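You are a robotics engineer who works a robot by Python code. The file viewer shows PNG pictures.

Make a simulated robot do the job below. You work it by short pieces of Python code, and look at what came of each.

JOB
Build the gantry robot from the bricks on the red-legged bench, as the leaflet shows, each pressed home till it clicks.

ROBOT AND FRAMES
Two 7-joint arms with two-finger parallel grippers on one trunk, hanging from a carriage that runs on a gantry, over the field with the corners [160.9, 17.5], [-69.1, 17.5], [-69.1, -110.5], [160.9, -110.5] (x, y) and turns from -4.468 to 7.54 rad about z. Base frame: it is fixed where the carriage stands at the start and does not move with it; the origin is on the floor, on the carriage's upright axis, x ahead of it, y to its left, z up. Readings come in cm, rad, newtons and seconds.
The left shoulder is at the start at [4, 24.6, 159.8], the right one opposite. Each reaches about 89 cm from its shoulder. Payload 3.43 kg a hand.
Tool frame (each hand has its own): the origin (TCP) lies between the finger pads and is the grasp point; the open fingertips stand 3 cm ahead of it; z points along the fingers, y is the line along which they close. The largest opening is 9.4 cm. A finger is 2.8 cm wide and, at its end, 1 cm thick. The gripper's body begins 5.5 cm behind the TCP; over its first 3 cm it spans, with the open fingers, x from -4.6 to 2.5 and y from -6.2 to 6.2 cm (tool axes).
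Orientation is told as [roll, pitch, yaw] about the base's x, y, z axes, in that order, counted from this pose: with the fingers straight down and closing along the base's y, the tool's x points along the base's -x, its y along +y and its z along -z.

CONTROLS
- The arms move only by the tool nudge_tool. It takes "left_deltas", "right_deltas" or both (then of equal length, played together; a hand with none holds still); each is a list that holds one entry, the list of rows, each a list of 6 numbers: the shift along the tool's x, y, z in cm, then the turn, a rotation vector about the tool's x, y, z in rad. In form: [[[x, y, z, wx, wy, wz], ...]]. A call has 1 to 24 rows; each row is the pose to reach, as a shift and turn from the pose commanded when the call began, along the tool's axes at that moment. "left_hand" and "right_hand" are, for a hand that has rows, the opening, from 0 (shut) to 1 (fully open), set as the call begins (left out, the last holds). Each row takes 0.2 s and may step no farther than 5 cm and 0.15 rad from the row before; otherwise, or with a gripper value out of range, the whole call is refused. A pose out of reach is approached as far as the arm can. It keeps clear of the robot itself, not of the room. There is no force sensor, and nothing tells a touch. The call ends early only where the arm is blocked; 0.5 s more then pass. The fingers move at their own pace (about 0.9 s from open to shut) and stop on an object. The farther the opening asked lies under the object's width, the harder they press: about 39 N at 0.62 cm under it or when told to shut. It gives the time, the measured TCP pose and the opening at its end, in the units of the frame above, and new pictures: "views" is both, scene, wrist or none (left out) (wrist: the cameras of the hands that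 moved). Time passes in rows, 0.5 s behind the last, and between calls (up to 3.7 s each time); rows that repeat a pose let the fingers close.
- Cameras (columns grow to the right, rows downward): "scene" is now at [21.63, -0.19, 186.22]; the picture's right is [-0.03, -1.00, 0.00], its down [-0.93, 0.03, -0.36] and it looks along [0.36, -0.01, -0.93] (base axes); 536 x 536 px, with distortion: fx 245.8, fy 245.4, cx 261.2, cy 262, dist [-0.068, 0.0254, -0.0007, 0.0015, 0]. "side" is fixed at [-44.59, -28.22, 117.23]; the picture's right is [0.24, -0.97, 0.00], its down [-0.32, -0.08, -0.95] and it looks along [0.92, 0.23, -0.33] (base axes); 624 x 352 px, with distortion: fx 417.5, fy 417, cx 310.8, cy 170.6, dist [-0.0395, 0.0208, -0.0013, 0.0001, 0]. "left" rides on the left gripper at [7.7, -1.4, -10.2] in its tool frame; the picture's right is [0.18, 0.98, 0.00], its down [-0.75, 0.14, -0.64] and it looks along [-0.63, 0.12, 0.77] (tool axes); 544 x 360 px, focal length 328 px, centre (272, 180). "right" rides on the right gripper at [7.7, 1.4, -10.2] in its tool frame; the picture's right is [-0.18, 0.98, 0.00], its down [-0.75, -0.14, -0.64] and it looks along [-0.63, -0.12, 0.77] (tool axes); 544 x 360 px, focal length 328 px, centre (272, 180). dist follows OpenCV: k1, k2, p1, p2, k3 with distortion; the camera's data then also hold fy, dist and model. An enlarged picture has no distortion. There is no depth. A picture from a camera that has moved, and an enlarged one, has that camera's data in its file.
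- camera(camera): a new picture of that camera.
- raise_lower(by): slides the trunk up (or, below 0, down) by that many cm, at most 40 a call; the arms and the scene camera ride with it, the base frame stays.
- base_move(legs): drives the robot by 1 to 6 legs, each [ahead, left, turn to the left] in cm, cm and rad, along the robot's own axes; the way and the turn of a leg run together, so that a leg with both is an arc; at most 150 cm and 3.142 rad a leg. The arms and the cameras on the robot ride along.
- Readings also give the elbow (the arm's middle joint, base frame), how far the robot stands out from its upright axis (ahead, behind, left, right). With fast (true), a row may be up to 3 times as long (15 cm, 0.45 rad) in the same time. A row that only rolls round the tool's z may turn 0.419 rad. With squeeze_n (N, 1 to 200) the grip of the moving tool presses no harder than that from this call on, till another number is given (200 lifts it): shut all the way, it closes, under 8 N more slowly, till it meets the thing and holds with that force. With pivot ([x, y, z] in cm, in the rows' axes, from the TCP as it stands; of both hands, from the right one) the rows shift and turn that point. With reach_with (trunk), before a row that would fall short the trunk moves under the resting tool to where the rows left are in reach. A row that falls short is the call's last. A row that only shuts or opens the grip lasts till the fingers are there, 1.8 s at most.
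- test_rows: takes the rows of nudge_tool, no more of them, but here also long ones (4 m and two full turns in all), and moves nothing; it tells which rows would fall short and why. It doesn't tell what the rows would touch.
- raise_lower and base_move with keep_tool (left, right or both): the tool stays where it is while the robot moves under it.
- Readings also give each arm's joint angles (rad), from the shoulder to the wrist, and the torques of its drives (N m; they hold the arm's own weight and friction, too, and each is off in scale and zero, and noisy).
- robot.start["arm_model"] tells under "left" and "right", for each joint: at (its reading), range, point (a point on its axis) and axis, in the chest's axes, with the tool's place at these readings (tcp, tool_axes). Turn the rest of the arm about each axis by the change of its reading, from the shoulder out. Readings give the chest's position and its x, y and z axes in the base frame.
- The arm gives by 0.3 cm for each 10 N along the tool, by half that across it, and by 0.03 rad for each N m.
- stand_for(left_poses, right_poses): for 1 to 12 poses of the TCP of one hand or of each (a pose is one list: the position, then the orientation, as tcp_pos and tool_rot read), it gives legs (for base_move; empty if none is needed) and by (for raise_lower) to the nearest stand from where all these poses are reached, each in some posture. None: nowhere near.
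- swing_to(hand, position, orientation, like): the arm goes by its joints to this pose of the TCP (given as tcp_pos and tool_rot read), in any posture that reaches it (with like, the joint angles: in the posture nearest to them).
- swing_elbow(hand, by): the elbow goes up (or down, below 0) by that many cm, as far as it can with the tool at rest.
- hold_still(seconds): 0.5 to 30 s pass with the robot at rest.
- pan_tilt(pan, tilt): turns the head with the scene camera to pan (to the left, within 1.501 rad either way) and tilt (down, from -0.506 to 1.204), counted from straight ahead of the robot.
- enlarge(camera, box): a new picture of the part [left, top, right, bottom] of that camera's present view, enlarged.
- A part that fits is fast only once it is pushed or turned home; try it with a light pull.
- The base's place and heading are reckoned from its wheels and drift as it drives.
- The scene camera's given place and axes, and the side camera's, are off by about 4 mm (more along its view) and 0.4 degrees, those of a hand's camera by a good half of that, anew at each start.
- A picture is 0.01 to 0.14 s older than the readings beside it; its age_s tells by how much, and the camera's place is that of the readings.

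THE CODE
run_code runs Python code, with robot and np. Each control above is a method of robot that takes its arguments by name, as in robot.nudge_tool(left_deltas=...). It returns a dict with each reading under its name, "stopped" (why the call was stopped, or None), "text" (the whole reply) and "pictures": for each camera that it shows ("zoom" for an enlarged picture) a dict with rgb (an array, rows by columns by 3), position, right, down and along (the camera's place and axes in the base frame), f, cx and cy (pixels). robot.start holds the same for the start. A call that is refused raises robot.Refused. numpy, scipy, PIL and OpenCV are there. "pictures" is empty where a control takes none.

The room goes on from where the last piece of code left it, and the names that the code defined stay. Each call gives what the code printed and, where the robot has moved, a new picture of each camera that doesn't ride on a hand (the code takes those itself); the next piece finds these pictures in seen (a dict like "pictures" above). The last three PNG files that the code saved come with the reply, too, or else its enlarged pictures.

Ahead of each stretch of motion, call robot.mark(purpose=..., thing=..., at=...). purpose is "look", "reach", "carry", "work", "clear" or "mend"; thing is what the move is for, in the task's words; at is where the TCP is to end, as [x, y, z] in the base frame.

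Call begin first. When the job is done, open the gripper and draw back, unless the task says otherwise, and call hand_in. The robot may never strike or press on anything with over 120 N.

Request:
begin()

```text
The code runs in /workdir/runs/start0.
time: 0.0
left_tcp_pos: [46.58, 16.9, 111.38]
left_tool_rot: [-0.001, 0.0, 0.0]
left_finger_gap: 9.4
left_joint angles: [0.122, -0.014, -0.192, 1.637, 0.049, -1.761, 0.145]
left_joint torques: [13.62, -2.17, -0.64, 8.14, -0.08, 0.15, 0.02]
left_elbow: [11.11, 23.32, 126.36]
right_tcp_pos: [50.16, -25.17, 111.29]
right_tool_rot: [0.0, 0.001, -0.001]
right_finger_gap: 9.41
right_joint angles: [0.206, 0.002, 0.012, 1.534, -0.002, -1.74, -0.01]
right_joint torques: [15.29, 1.27, 0.73, 9.26, -0.18, -0.02, 0.03]
right_elbow: [13.72, -24.88, 127.57]
trunk travel left (down, up): [-75.1, 3.0]
robot x, y, heading: [-0.24, -0.05, -0.0]
stands out: [54.7, 9.4, 30.4, 31.3]
chest position: [0.05, -0.04, 159.85]
chest axes: [[1.0, 0.0, 0.0], [0.0, 1.0, 0.0], [0.0, 0.0, 1.0]]
head pan, tilt: [-0.033, 1.201]
at 0 s; pictures: scene, side
```

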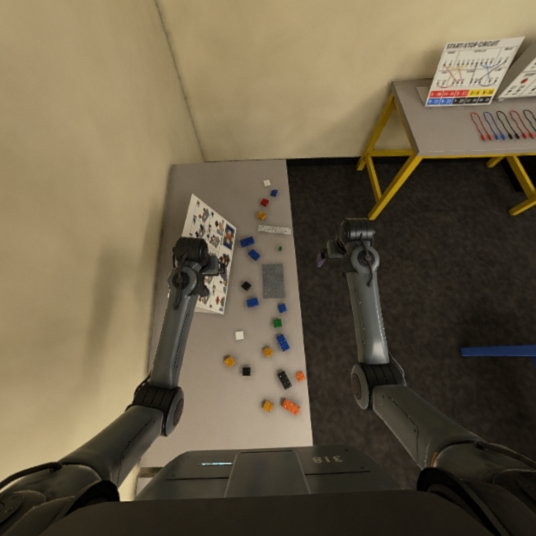

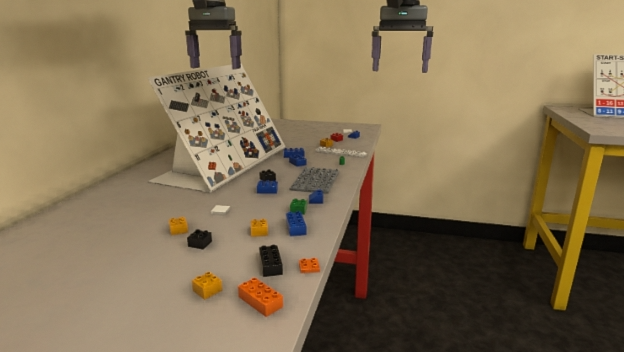

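```python
print(robot.start.keys())
print(robot.start['arm_model'])
from PIL import Image
import cv2
def save(p,name):
    Image.fromarray(p['rgb']).save(name)
z=robot.enlarge(camera='side',box=[140,55,300,200]); 
print(z['text'])
save(z['pictures']['zoom'],'a.png')
z=robot.enlarge(camera='scene',box=[165,180,305,320]); save(z['pictures']['zoom'],'b.png')
z=robot.enlarge(camera='scene',box=[195,290,335,430]); save(z['pictures']['zoom'],'c.png')
print({k:(v if k!='rgb' else v.shape) for k,v in z['pictures']['zoom'].items()})
```

```text
dict_keys(['stopped', 'text', 'time', 'left_tcp_pos', 'left_tool_rot', 'left_finger_gap', 'left_joint angles', 'left_joint torques', 'left_elbow', 'right_tcp_pos', 'right_tool_rot', 'right_finger_gap', 'right_joint angles', 'right_joint torques', 'right_elbow', 'trunk travel left (down, up)', 'robot x, y, heading', 'stands out', 'chest position', 'chest axes', 'head pan, tilt', 'pictures', 'arm_model'])
{'left': {'at': [0.12252, -0.01466, -0.19268, 1.63729, 0.04852, -1.76051, 0.14556], 'range': [[-1.15192, 2.96706], [-0.40143, 2.56563], [-2.56563, 2.56563], [0.03491, 2.51327], [-1.46608, 1.46608], [-2.00713, 2.00713], [-3.00197, 3.00197]], 'point': [[4.0, 17.32, 0.0], [4.0, 24.62, 0.0], [5.24, 24.47, -10.08], [11.19, 23.52, -33.24], [39.04, 18.05, -30.97], [46.64, 16.94, -29.5], [46.64, 16.94, -35.0]], 'axis': [[0.0, -1.0, 0.0], [0.9925, 0.0, 0.1222], [-0.1222, 0.0147, 0.9924], [-0.1919, -0.9814, -0.0091], [-0.1866, 0.0274, 0.9821], [-0.145, -0.9894, 0.0], [0.0001, 0.0, 1.0]], 'slides': [False, False, False, False, False, False, False], 'tcp': [46.63, 16.94, -48.5], 'tool_axes': [[-1.0, 0.0, 0.0001], [0.0, 1.0, 0.0], [-0.0001, 0.0, -1.0]]}, 'right': {'at': [0.20612, 0.00209, 0.01187, 1.53362, -0.00244, -1.73974, -0.00977], 'range': [[-1.15192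, 2.96706], [-0.40143, 2.56563], [-2.56563, 2.56563], [0.03491, 2.51327], [-1.46608, 1.46608], [-2.00713, 2.00713], [-3.00197, 3.00197]], 'point': [[4.0, -17.32, 0.0], [4.0, -24.62, 0.0], [6.08, -24.64, -9.95], [13.99, -24.73, -32.52], [42.42, -25.07, -30.84], [50.12, -25.14, -29.53], [50.12, -25.14, -35.03]], 'axis': [[0.0, -1.0, 0.0], [-0.9788, 0.0, -0.2046], [0.2046, -0.0021, -0.9788], [-0.012, -0.9999, -0.0004], [0.1682, -0.0017, -0.9858], [-0.0097, -1.0, 0.0], [0.0, 0.0, -1.0]], 'slides': [False, False, False, False, False, False, False], 'tcp': [50.12, -25.14, -48.53], 'tool_axes': [[-1.0, -0.0001, 0.0], [-0.0001, 1.0, 0.0], [0.0, 0.0, -1.0]]}}
2.40 times; it has an f, cx and cy of its own
{'position': array([ 21.63,  -0.19, 186.22]), 'right': array([-0.034 , -0.9994,  0.    ]), 'down': array([-0.9315,  0.0317, -0.3624]), 'along': array([ 0.3621, -0.0123, -0.932 ]), 'f': 902.5, 'cx': 254.6, 'cy': -103.4, 'age_s': 0.09, 'rgb': (536, 536, 3)}
at 0 s; pictures: a.png, b.png, c.png
```

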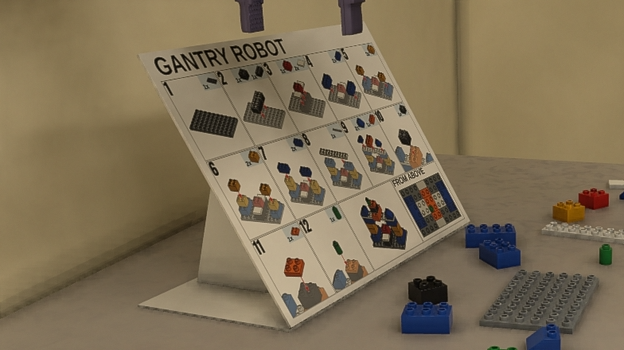

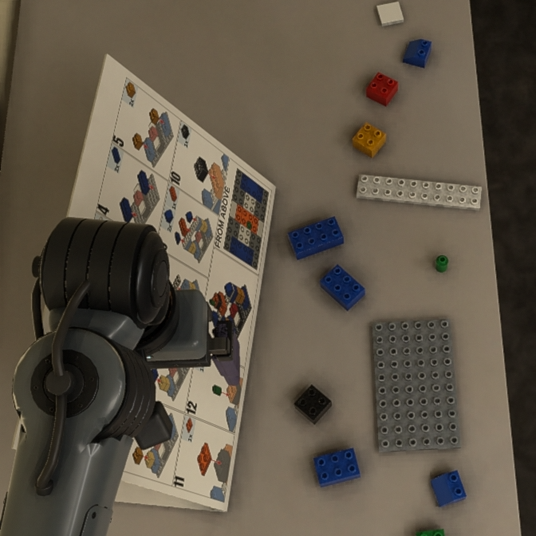

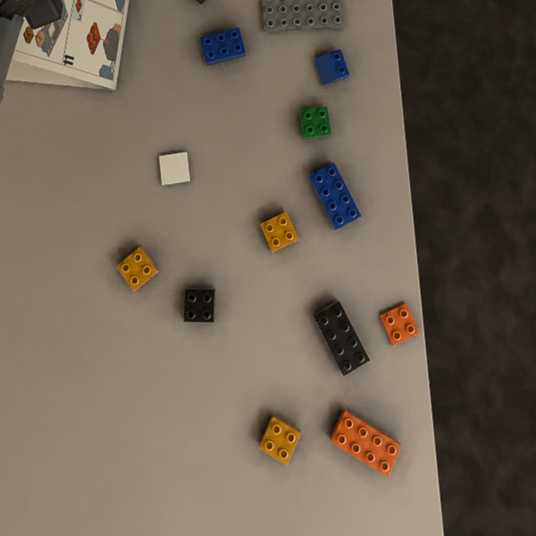

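```python
import os,pickle
Z={}
def zoom(cam,box,name):
    z=robot.enlarge(camera=cam,box=box); p=z['pictures']['zoom']; Z[name]=p; save(p,name+'.png'); return p
zoom('side',[150,65,270,133],'a')
zoom('side',[170,100,290,168],'b')
zoom('side',[185,128,305,196],'c')
print(robot.start['pictures'].keys())
for k,p in robot.start['pictures'].items(): print(k,{k:(v if k!='rgb' else v.shape) for k,v in p.items()})
```

```text
dict_keys(['scene', 'right', 'left', 'side'])
scene {'position': array([ 21.63,  -0.19, 186.22]), 'right': array([-0.034 , -0.9994,  0.    ]), 'down': array([-0.9315,  0.0317, -0.3624]), 'along': array([ 0.3621, -0.0123, -0.932 ]), 'f': 245.8, 'cx': 261.2, 'cy': 262.0, 'fy': 245.4, 'dist': array([-0.068 ,  0.0254, -0.0007,  0.0015,  0.    ]), 'model': 'radial', 'age_s': 0.09, 'rgb': (536, 536, 3)}
right {'position': array([ 42.53, -23.71, 121.53]), 'right': array([1.834e-01, 9.830e-01, 6.000e-04]), 'down': array([ 0.7543, -0.1411,  0.6412]), 'along': array([ 0.6305, -0.1171, -0.7674]), 'f': 327.6, 'cx': 272.0, 'cy': 180.0, 'age_s': 0.086, 'rgb': (360, 544, 3)}
left {'position': array([ 38.85,  15.4 , 121.46]), 'right': array([-0.1835,  0.983 , -0.0013]), 'down': array([0.7541, 0.1417, 0.6413]), 'along': array([ 0.6305,  0.1167, -0.7673]), 'f': 327.6, 'cx': 272.0, 'cy': 180.0, 'age_s': 0.121, 'rgb': (360, 544, 3)}
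side {'position': array([-44.59, -28.22, 117.23]), 'right': array([ 0.2419, -0.9703,  0.    ]), 'down': array([-0.3165, -0.0789, -0.9453]), 'along': array([ 0.9172,  0.2287, -0.3262]), 'f': 417.5, 'cx': 310.8, 'cy': 170.6, 'fy': 417.0, 'dist': array([-0.0395,  0.0208, -0.0013,  0.0001,  0.    ]), 'model': 'radial', 'age_s': 0.099, 'rgb': (352, 624, 3)}
at 0 s; pictures: a.png, b.png, c.png
```

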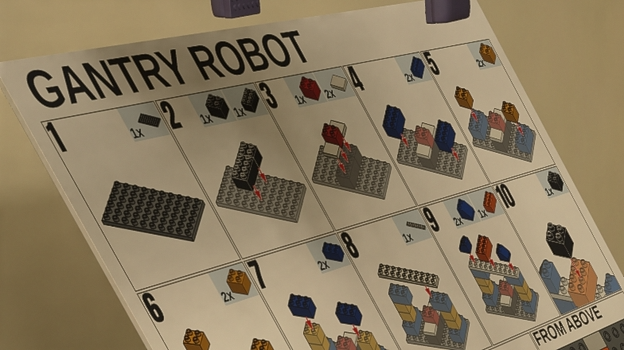

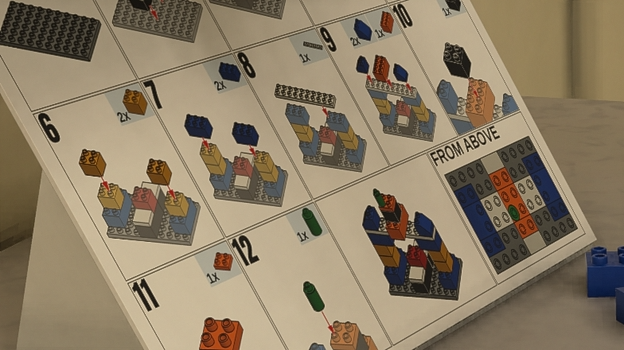

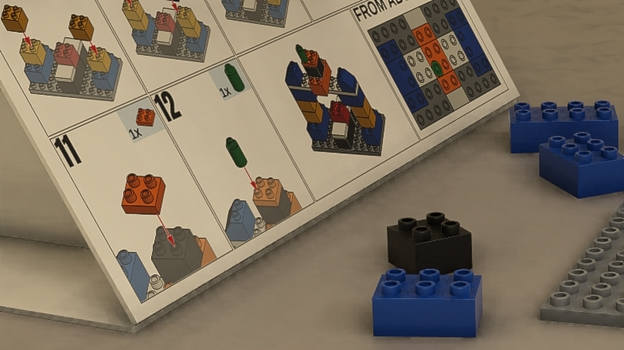

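```python
for c in ['left','right']:
    r=robot.camera(camera=c); save(r['pictures'][c],c+'.png'); Z[c+'0']=r['pictures'][c]
zoom('side',[140,120,400,330],'c')
```

```text
at 0 s; pictures: left.png, right.png, c.png
```

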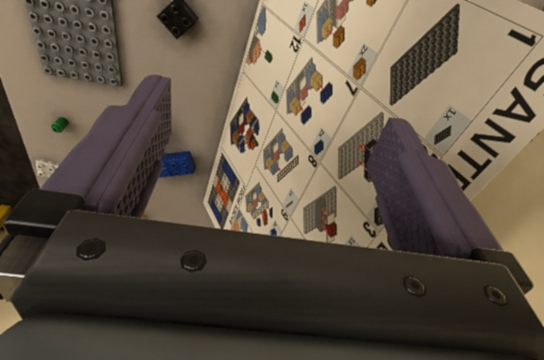

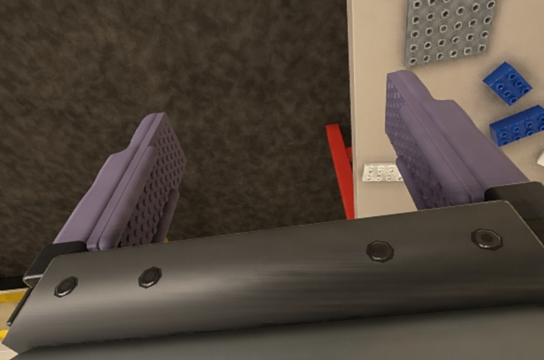

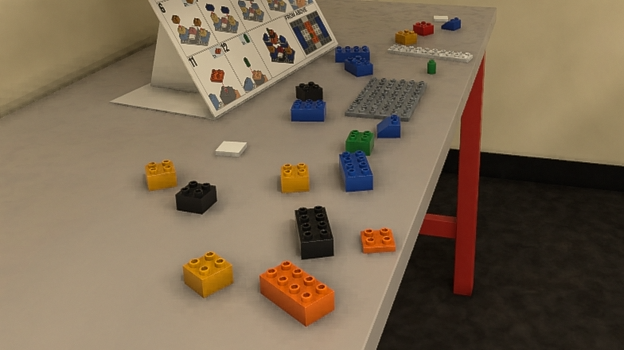

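```python
def ray(p,u,v):
    if 'dist' in p and p.get('dist') is not None:
        K=np.array([[p['f'],0,p['cx']],[0,p.get('fy',p['f']),p['cy']],[0,0,1.]])
        x,y=cv2.undistortPoints(np.array([[[u,v]]],float),K,np.array(p['dist'],float))[0,0]
    else:
        x,y=(u-p['cx'])/p['f'],(v-p['cy'])/p['f']
    d=x*np.array(p['right'])+y*np.array(p['down'])+np.array(p['along'])
    return np.array(p['position'],float),d/np.linalg.norm(d)
def onz(p,u,v,z):
    o,d=ray(p,u,v); return o+d*(z-o[2])/d[2]
def proj(p,X):
    X=np.atleast_2d(X)-np.array(p['position'])
    c=np.stack([X@p['right'],X@p['down'],X@p['along']],1)
    x=c[:,:2]/c[:,2:]
    if 'dist' in p and p.get('dist') is not None:
        K=np.array([[p['f'],0,p['cx']],[0,p.get('fy',p['f']),p['cy']],[0,0,1.]])
        return cv2.projectPoints(c,np.zeros(3),np.zeros(3),K,np.array(p['dist'],float))[0][:,0]
    return x*p['f']+[p['cx'],p['cy']]
def tri(obs):
    A=np.zeros((3,3));b=np.zeros(3);R=[]
    for p,u,v in obs:
        o,d=ray(p,u,v);M=np.eye(3)-np.outer(d,d);A+=M;b+=M@o;R.append((o,M))
    X=np.linalg.solve(A,b)
    return X,[round(float(np.linalg.norm(M@(X-o))),2) for o,M in R]
sc=robot.start['pictures']['scene'];sd=robot.start['pictures']['side']
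pb=zoom('scene',[165,180,305,320],'sb'); pc=zoom('scene',[195,290,335,430],'sc'); ps=Z['c']
print('white tile',tri([(pc,174,168),(ps,231,146)]))
print('orange plate',tri([(pc,399,324),(ps,378,235)]))
print('green cyl',tri([(pb,442,261),(ps,432,60)]))
print('plate corner near left',tri([(pb,379,450),(ps,345,111)]))
print('plate corner near right',tri([(pb,462,447),(ps,414,115)]))
print('leaflet bottom left',tri([(pb,226,511),(ps,216,116)]))
print('leaflet bottom right',tri([(pb,276,187),(ps,340,54)]))
pa=zoom('side',[140,55,300,200],'sa')
print('leaflet top right',tri([(pb,107,54),(pa,366,26)]))
zoom('left',[200,0,380,240],'a');zoom('left',[300,0,544,200],'b');zoom('left',[200,130,400,260],'c')
```

```text
white tile (array([29.87980703,  9.32586375, 80.70328089]), [0.83, 0.83])
orange plate (array([ 13.32460534, -14.38877062,  80.96013507]), [0.83, 0.83])
green cyl (array([ 68.46973863, -10.03480543,  82.34815979]), [0.76, 0.76])
plate corner near left (array([45.38900768, -1.3399789 , 80.74451787]), [0.85, 0.85])
plate corner near right (array([ 45.50404622, -11.24630779,  81.00055722]), [0.52, 0.52])
leaflet bottom left (array([38.95227455, 16.0992915 , 80.68421276]), [0.75, 0.75])
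leaflet bottom right (array([81.90717184, 10.84933023, 77.99463537]), [0.77, 0.77])
leaflet top right (array([ 82.98561933,  25.73380149, 105.64049212]), [0.49, 0.49])
at 0 s; pictures: a.png, b.png, c.png
```

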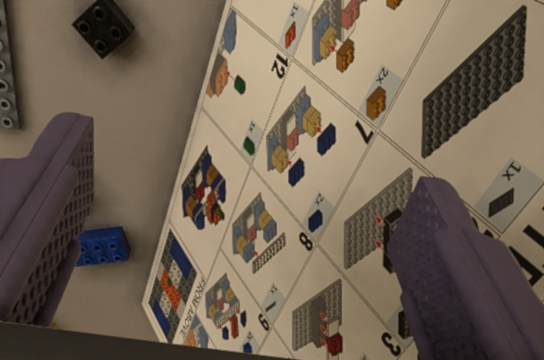

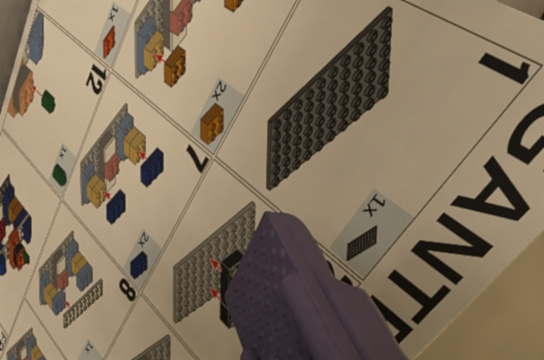

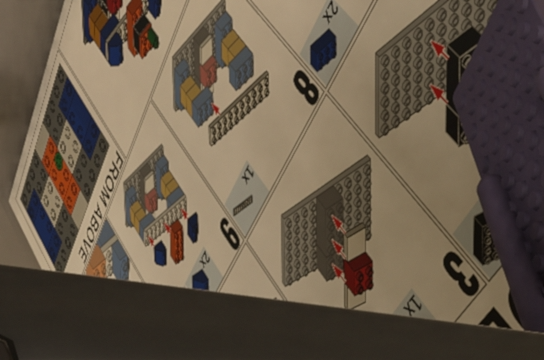

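```python
for n,(u,v) in dict(tile2=(267,182),slope2=(274,193),red=(264,202),y4=(261,215),w10=(274,230),b24b=(247,241),b23b=(254,254),cyl=(280,248),plate=(273,281),k1=(246,286),b23a=(252,302),slope1=(282,307),green=(277,322),b24a=(282,343),tile1=(239,335),y1=(267,352),y2=(229,360),k2=(246,371),k24=(284,379),op=(300,376),y3=(267,406),o24=(290,406),c1=(286,159),c2=(312,444),c3=(171,164),yt1=(393,82),yt2=(418,152),yt3=(536,152)).items():
    print(n,onz(sc,u,v,81.5).round(1))
print(onz(sc,461,351,0),onz(sc,461,351,30),onz(sc,372,219,0))
from scipy.spatial.transform import Rotation as Rot
from scipy.optimize import least_squares
AM=robot.start['arm_model']
def fk(hand,q):
    m=AM[hand];R=np.eye(3);t=np.zeros(3)
    for i in range(7):
        a=np.array(m['axis'][i]);a=a/np.linalg.norm(a);p=np.array(m['point'][i])
        Ri=Rot.from_rotvec(a*(q[i]-m['at'][i])).as_matrix()
        t=t+R@(p-Ri@p);R=R@Ri
    return R@np.array(m['tcp'])+t,R@np.array(m['tool_axes']).T
R0=np.diag([-1.,1,-1])
def Rtool(rpy): return Rot.from_euler('xyz',rpy).as_matrix()@R0
def ik(hand,P,yaw,stand):
    x,y,z=stand;Rb=Rot.from_euler('z',np.pi/2).as_matrix()
    p=Rb.T@(np.array(P)-[x,y,z]);R=Rb.T@Rtool([0,0,yaw]);m=AM[hand];q0=np.array(m['at']);rg=np.array(m['range'])
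    def f(q):
        a,b=fk(hand,q);return np.r_[a-p,30*Rot.from_matrix(R.T@b).as_rotvec(),0.05*(q-q0)[[1,2,4]]]
    s=least_squares(f,q0,bounds=(rg[:,0],rg[:,1]));return s.x.round(2),round(np.linalg.norm(s.fun[:6]),2)
for st in [(55,-44,140),(55,-40,144)]:
    print(st)
    for h,P in [('left',(22,14,83.5)),('left',(8,-10,83.5)),('left',(54,-6,84)),('left',(54,-6,102)),('left',(60,-6,96)),('right',(105,-5,83)),('right',(47,-6,96)),('right',(54,-6,102))]:
        print(h,P,*ik(h,P,np.pi/2,st))
```

```text
tile2 [107.5  -6.1  81.5]
slope2 [100.3  -9.5  81.5]
red [94.9 -4.1 81.5]
y4 [87.3 -2.3 81.5]
w10 [78.7 -8.3 81.5]
b24b [73.2  4.8 81.5]
b23b [66.4  1.6 81.5]
cyl [ 69.  -10.6  81.5]
plate [53.1 -6.5 81.5]
k1 [51.2  5.5 81.5]
b23a [43.9  3.  81.5]
slope1 [41.3 -9.8 81.5]
green [35.1 -7.3 81.5]
b24a [26.5 -8.8 81.5]
tile1 [30.3  8.7 81.5]
y1 [23.2 -2.6 81.5]
y2 [20.6 12.8 81.5]
k2 [16.3  6.  81.5]
k24 [12.9 -8.8 81.5]
op [ 13.7 -15.1  81.5]
y3 [ 3.6 -1.7 81.5]
o24 [  3.3 -10.4  81.5]
c1 [123.1 -17.3  81.5]
c2 [ -9.5 -17.6  81.5]
c3 [122.2  46.4  81.5]
yt1 [189.7 -94.7  81.5]
yt2 [127.1 -93.8  81.5]
yt3 [ 125.4 -163.3   81.5]
[  18.46721464 -147.07998925    0.        ] [  18.97673865 -123.41604511   30.        ] [ 131.47475665 -101.93745416    0.        ]
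(55, -44, 140)
left (22, 14, 83.5) [ 0.52  0.07  0.14  0.86  0.04 -1.38 -0.19] 0.0
left (8, -10, 83.5) [-0.04 -0.03  0.6   1.61  0.2  -1.56 -0.8 ] 0.0
left (54, -6, 84) [ 0.05 -0.04 -0.6   1.5  -0.03 -1.56  0.63] 0.0
left (54, -6, 102) [ 0.1  -0.07 -0.6   1.91 -0.   -2.01  0.61] 1.19
left (60, -6, 96) [ 0.13 -0.15 -0.67  1.67 -0.1  -1.87  0.78] 0.0
right (105, -5, 83) [ 0.1   0.07  0.61  1.4   0.08 -1.52 -0.7 ] 0.0
right (47, -6, 96) [ 0.16 -0.21 -0.67  1.59 -0.21 -1.85  0.9 ] 0.0
right (54, -6, 102) [ 0.13 -0.1  -0.64  1.87 -0.   -2.01  0.65] 1.01
(55, -40, 144)
left (22, 14, 83.5) [ 0.41  0.06  0.15  0.92  0.02 -1.33 -0.18] 0.0
left (8, -10, 83.5) [-0.09 -0.09  0.7   1.57  0.12 -1.45 -0.82] 0.0
left (54, -6, 84) [-0.01  0.01 -0.67  1.48  0.01 -1.46  0.66] 0.0
left (54, -6, 102) [-0.02 -0.05 -0.61  1.95 -0.12 -1.96  0.73] 0.0
left (60, -6, 96) [ 0.05 -0.08 -0.73  1.69 -0.12 -1.78  0.86] 0.0
right (105, -5, 83) [ 0.04  0.03  0.68  1.38  0.03 -1.43 -0.71] 0.0
right (47, -6, 96) [ 0.08 -0.14 -0.75  1.61 -0.23 -1.77  0.98] 0.0
right (54, -6, 102) [-0.01 -0.1  -0.61  1.9  -0.23 -1.96  0.82] 0.0
at 0 s; pictures: none, as the robot has not moved
```

```python
robot.mark(purpose='reach',thing='bricks on the red-legged bench',at=[38,4.6,111.4])
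r=robot.base_move(legs=[[10.4,-76.3,np.pi/2]])
print(r['text'])
```

```text
time: 4.4
left_tcp_pos: [37.51, 4.99, 111.34]
left_tool_rot: [0.0, -0.001, 1.585]
left_finger_gap: 9.4
left_joint angles: [0.122, -0.014, -0.192, 1.637, 0.049, -1.761, 0.145]
left_joint torques: [13.6, -2.4, -0.61, 8.22, -0.1, 0.14, 0.03]
left_elbow: [31.43, -30.45, 126.64]
right_tcp_pos: [79.71, 9.07, 111.26]
right_tool_rot: [0.0, -0.001, 1.587]
right_finger_gap: 9.41
right_joint angles: [0.206, 0.002, 0.012, 1.534, -0.002, -1.74, -0.01]
right_joint torques: [15.17, 1.44, 0.73, 9.34, -0.16, 0.0, 0.03]
right_elbow: [79.9, -26.74, 127.28]
trunk travel left (down, up): [-75.1, 3.0]
robot x, y, heading: [55.32, -41.51, 1.586]
stands out: [54.7, 9.4, 30.4, 31.3]
chest position: [55.35, -41.39, 159.85]
chest axes: [[-0.0161, 0.9999, 0.0], [-0.9999, -0.0161, 0.0], [0.0, 0.0, 1.0]]
head pan, tilt: [-0.033, 1.201]
cut short: leg 1
at 4 s; pictures: scene, side
```

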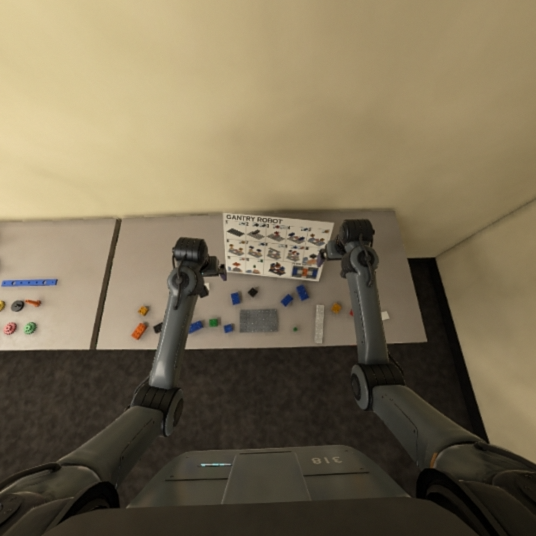

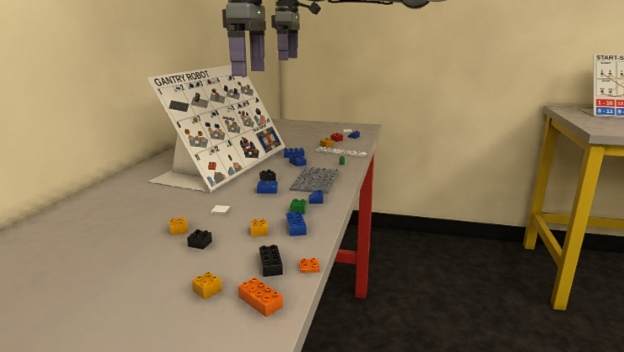

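```python
H1=[]
for box in [[215,200,285,290],[270,205,340,295],[230,270,320,360],[300,270,390,360],[120,270,210,360],[170,270,260,360]]:
    H1.append(robot.enlarge(camera='scene',box=box)['pictures']['zoom'])
Image.fromarray(np.hstack([H1[0]['rgb'],H1[1]['rgb']])).save('a.png')
for c in ['left','right']:
    r=robot.camera(camera=c); save(r['pictures'][c],c+'.png'); Z[c+'1']=r['pictures'][c]
```

```text
at 4 s; pictures: a.png, left.png, right.png
```

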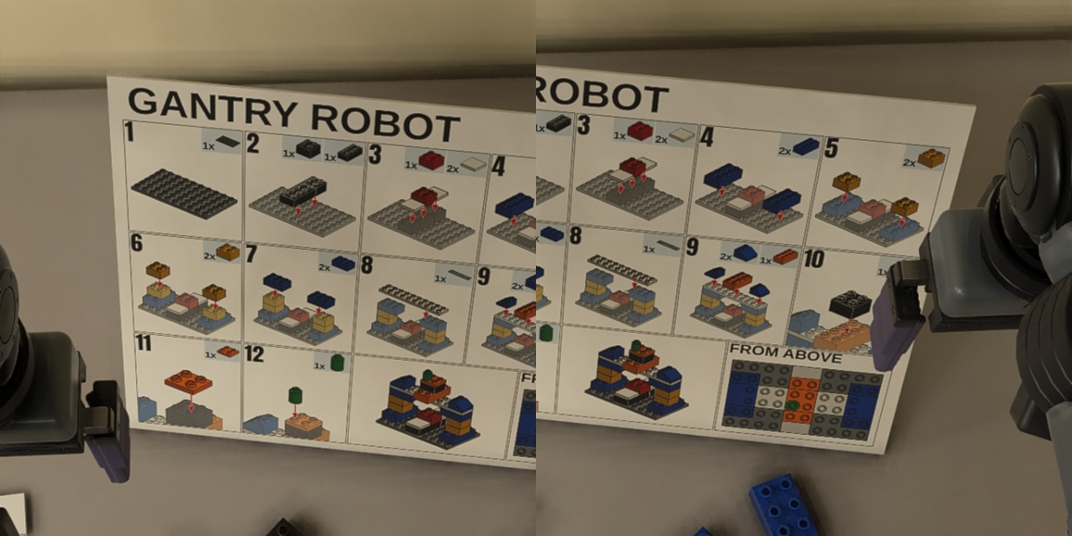

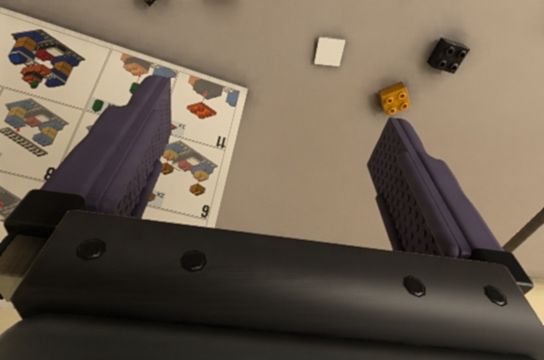

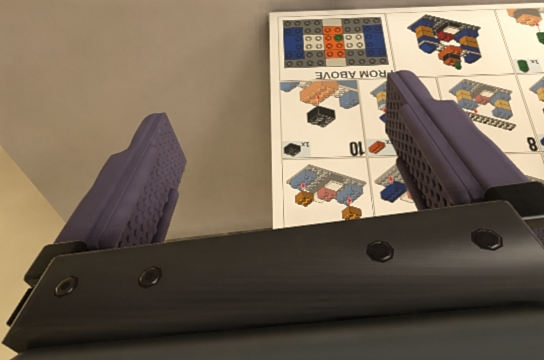

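```python
def zz(cam,box,rot=False):
    p=robot.enlarge(camera=cam,box=box)['pictures']['zoom']
    return p['rgb'][::-1,::-1] if rot else p['rgb']
def grid(ims,n,name,s=1):
    h=max(i.shape[0] for i in ims);w=max(i.shape[1] for i in ims)
    rows=(len(ims)+n-1)//n;G=np.zeros((rows*h,n*w,3),np.uint8)
    for k,i in enumerate(ims): G[k//n*h:k//n*h+i.shape[0],k%n*w:k%n*w+i.shape[1]]=i
    if s!=1:G=cv2.resize(G,None,fx=s,fy=s,interpolation=cv2.INTER_CUBIC)
    Image.fromarray(G).save(name)
grid([zz('right',[272,5,395,85],1),zz('right',[395,5,500,78],1),zz('right',[265,78,380,160],1),zz('right',[272,155,380,228],1)],2,'a.png',1.4)
grid([zz('left',[0,22,100,95],1),zz('left',[0,92,100,165],1),zz('left',[85,45,185,118],1),zz('left',[160,65,255,130],1),zz('left',[140,135,240,205],1),zz('right',[425,75,525,145],1)],2,'b.png',1.3)
```

```text
at 4 s; pictures: a.png, b.png
```

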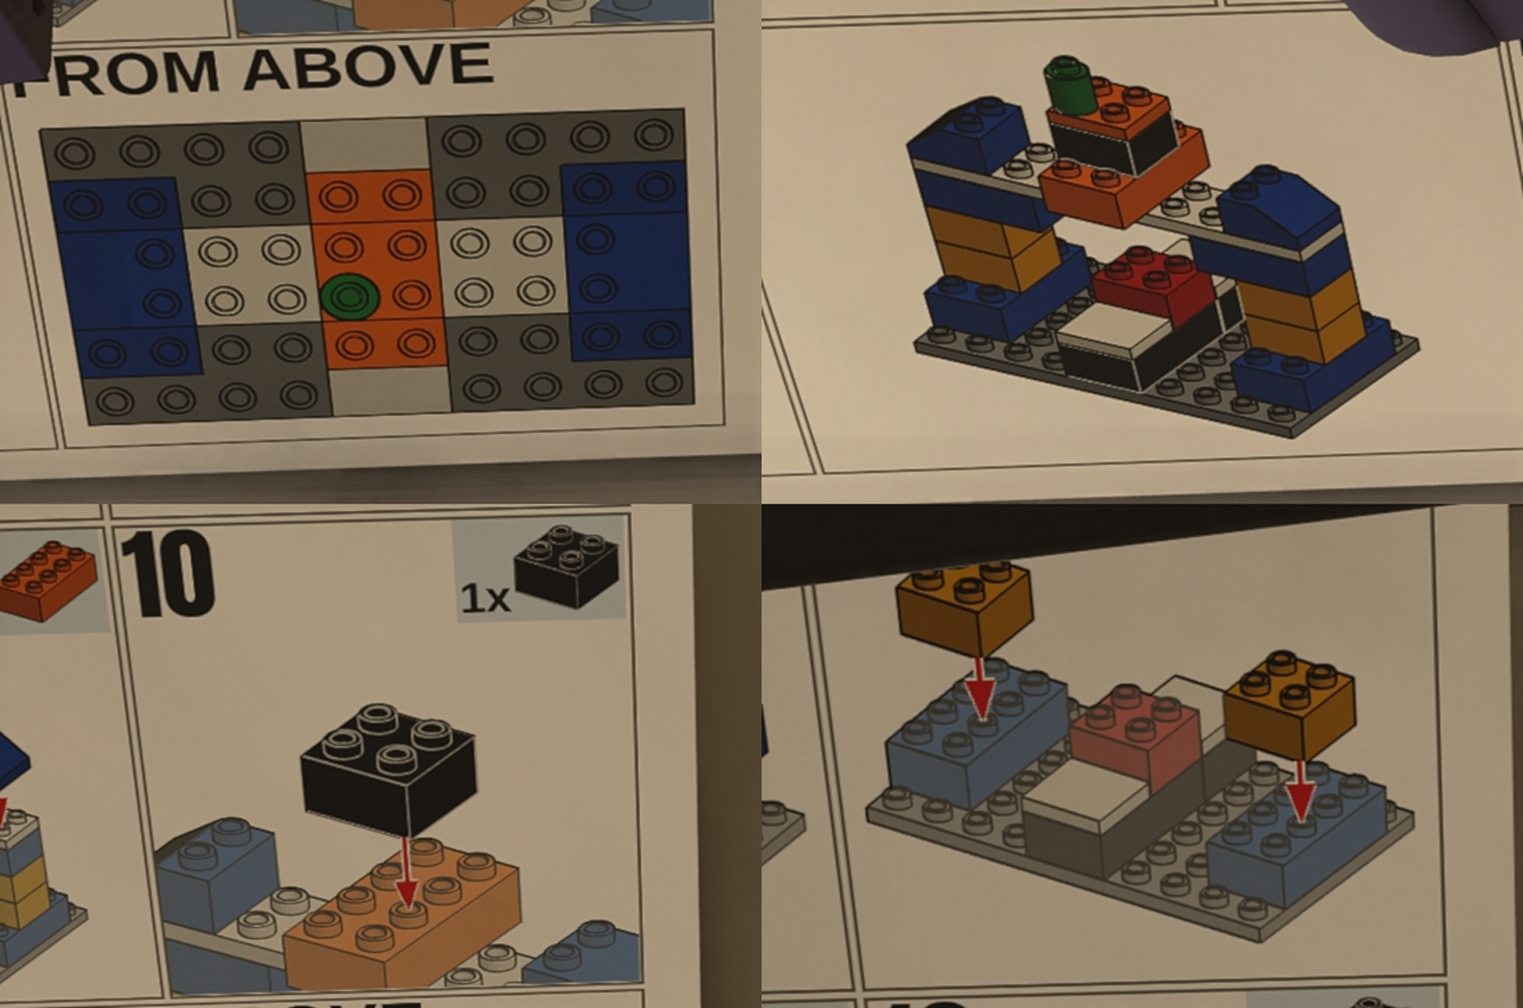

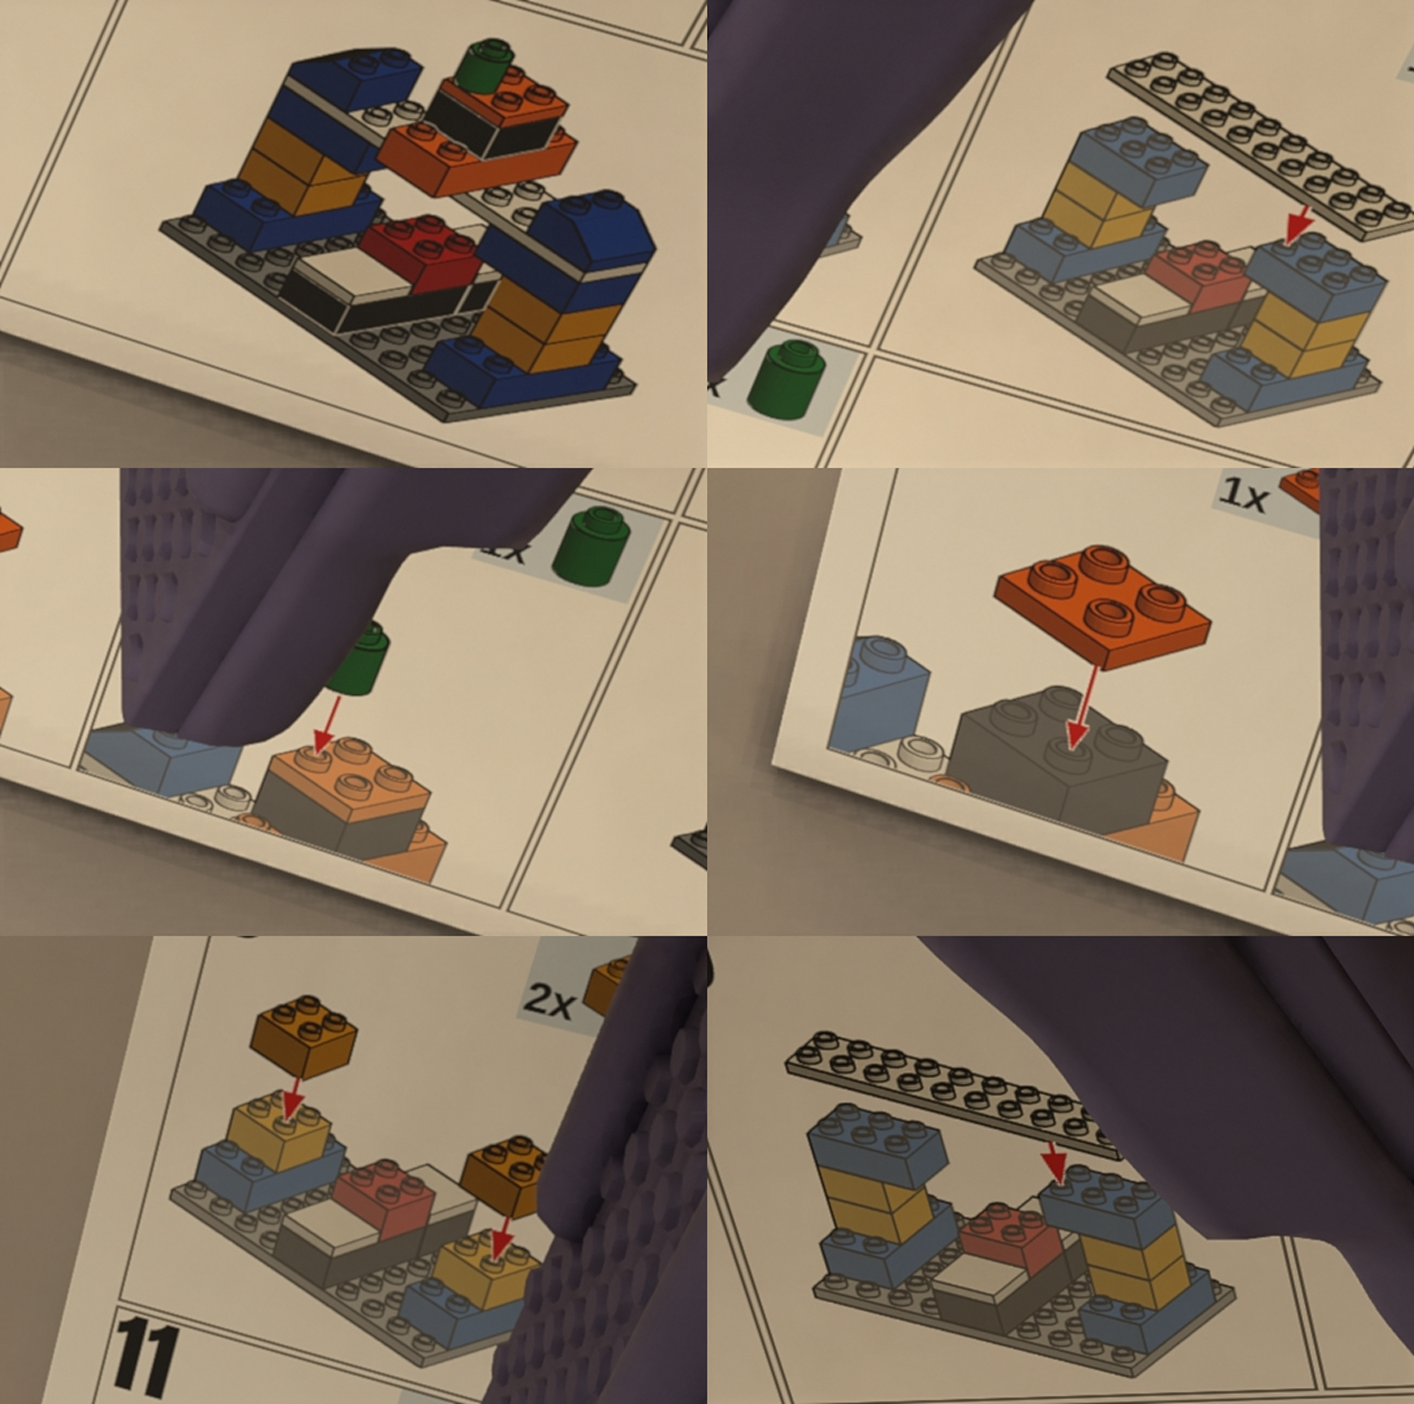

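```python
robot.mark(purpose='reach',thing='black 2x4 brick',at=[37.5,5,94.3])
r=robot.raise_lower(by=-17)
print(r['text']); LAST=r
H2=[]
for box in [[215,270,305,360],[280,270,370,360],[90,290,180,380],[160,270,250,360],[360,270,450,360]]:
    H2.append(robot.enlarge(camera='scene',box=box)['pictures']['zoom'])
grid([h['rgb'] for h in H2],3,'a.png')
ims=[]
for c in ['left','right']:
    r=robot.camera(camera=c); ims.append(r['pictures'][c]['rgb']); Z[c+'2']=r['pictures'][c]
grid(ims,2,'b.png')
```

```text
time: 7.1
left_tcp_pos: [37.67, 4.97, 94.34]
left_tool_rot: [0.0, -0.001, 1.585]
left_finger_gap: 9.4
left_joint angles: [0.122, -0.016, -0.192, 1.635, 0.045, -1.759, 0.148]
left_joint torques: [13.31, -2.91, -0.51, 7.69, -0.03, 0.23, 0.01]
left_elbow: [31.53, -30.5, 109.71]
right_tcp_pos: [79.67, 9.22, 94.34]
right_tool_rot: [0.0, -0.001, 1.589]
right_finger_gap: 9.41
right_joint angles: [0.208, 0.002, 0.012, 1.532, -0.002, -1.738, -0.01]
right_joint torques: [15.38, 1.46, 0.47, 9.13, -0.2, 0.06, 0.04]
right_elbow: [79.92, -26.98, 110.42]
trunk travel left (down, up): [-58.1, 20.0]
robot x, y, heading: [55.36, -41.51, 1.586]
stands out: [54.8, 9.4, 30.4, 31.3]
chest position: [55.32, -41.22, 142.8]
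chest axes: [[-0.0164, 0.9999, 0.0001], [-0.9999, -0.0164, 0.0], [0.0, -0.0001, 1.0]]
head pan, tilt: [-0.033, 1.201]
at 7 s; pictures: scene, side, a.png, b.png
```

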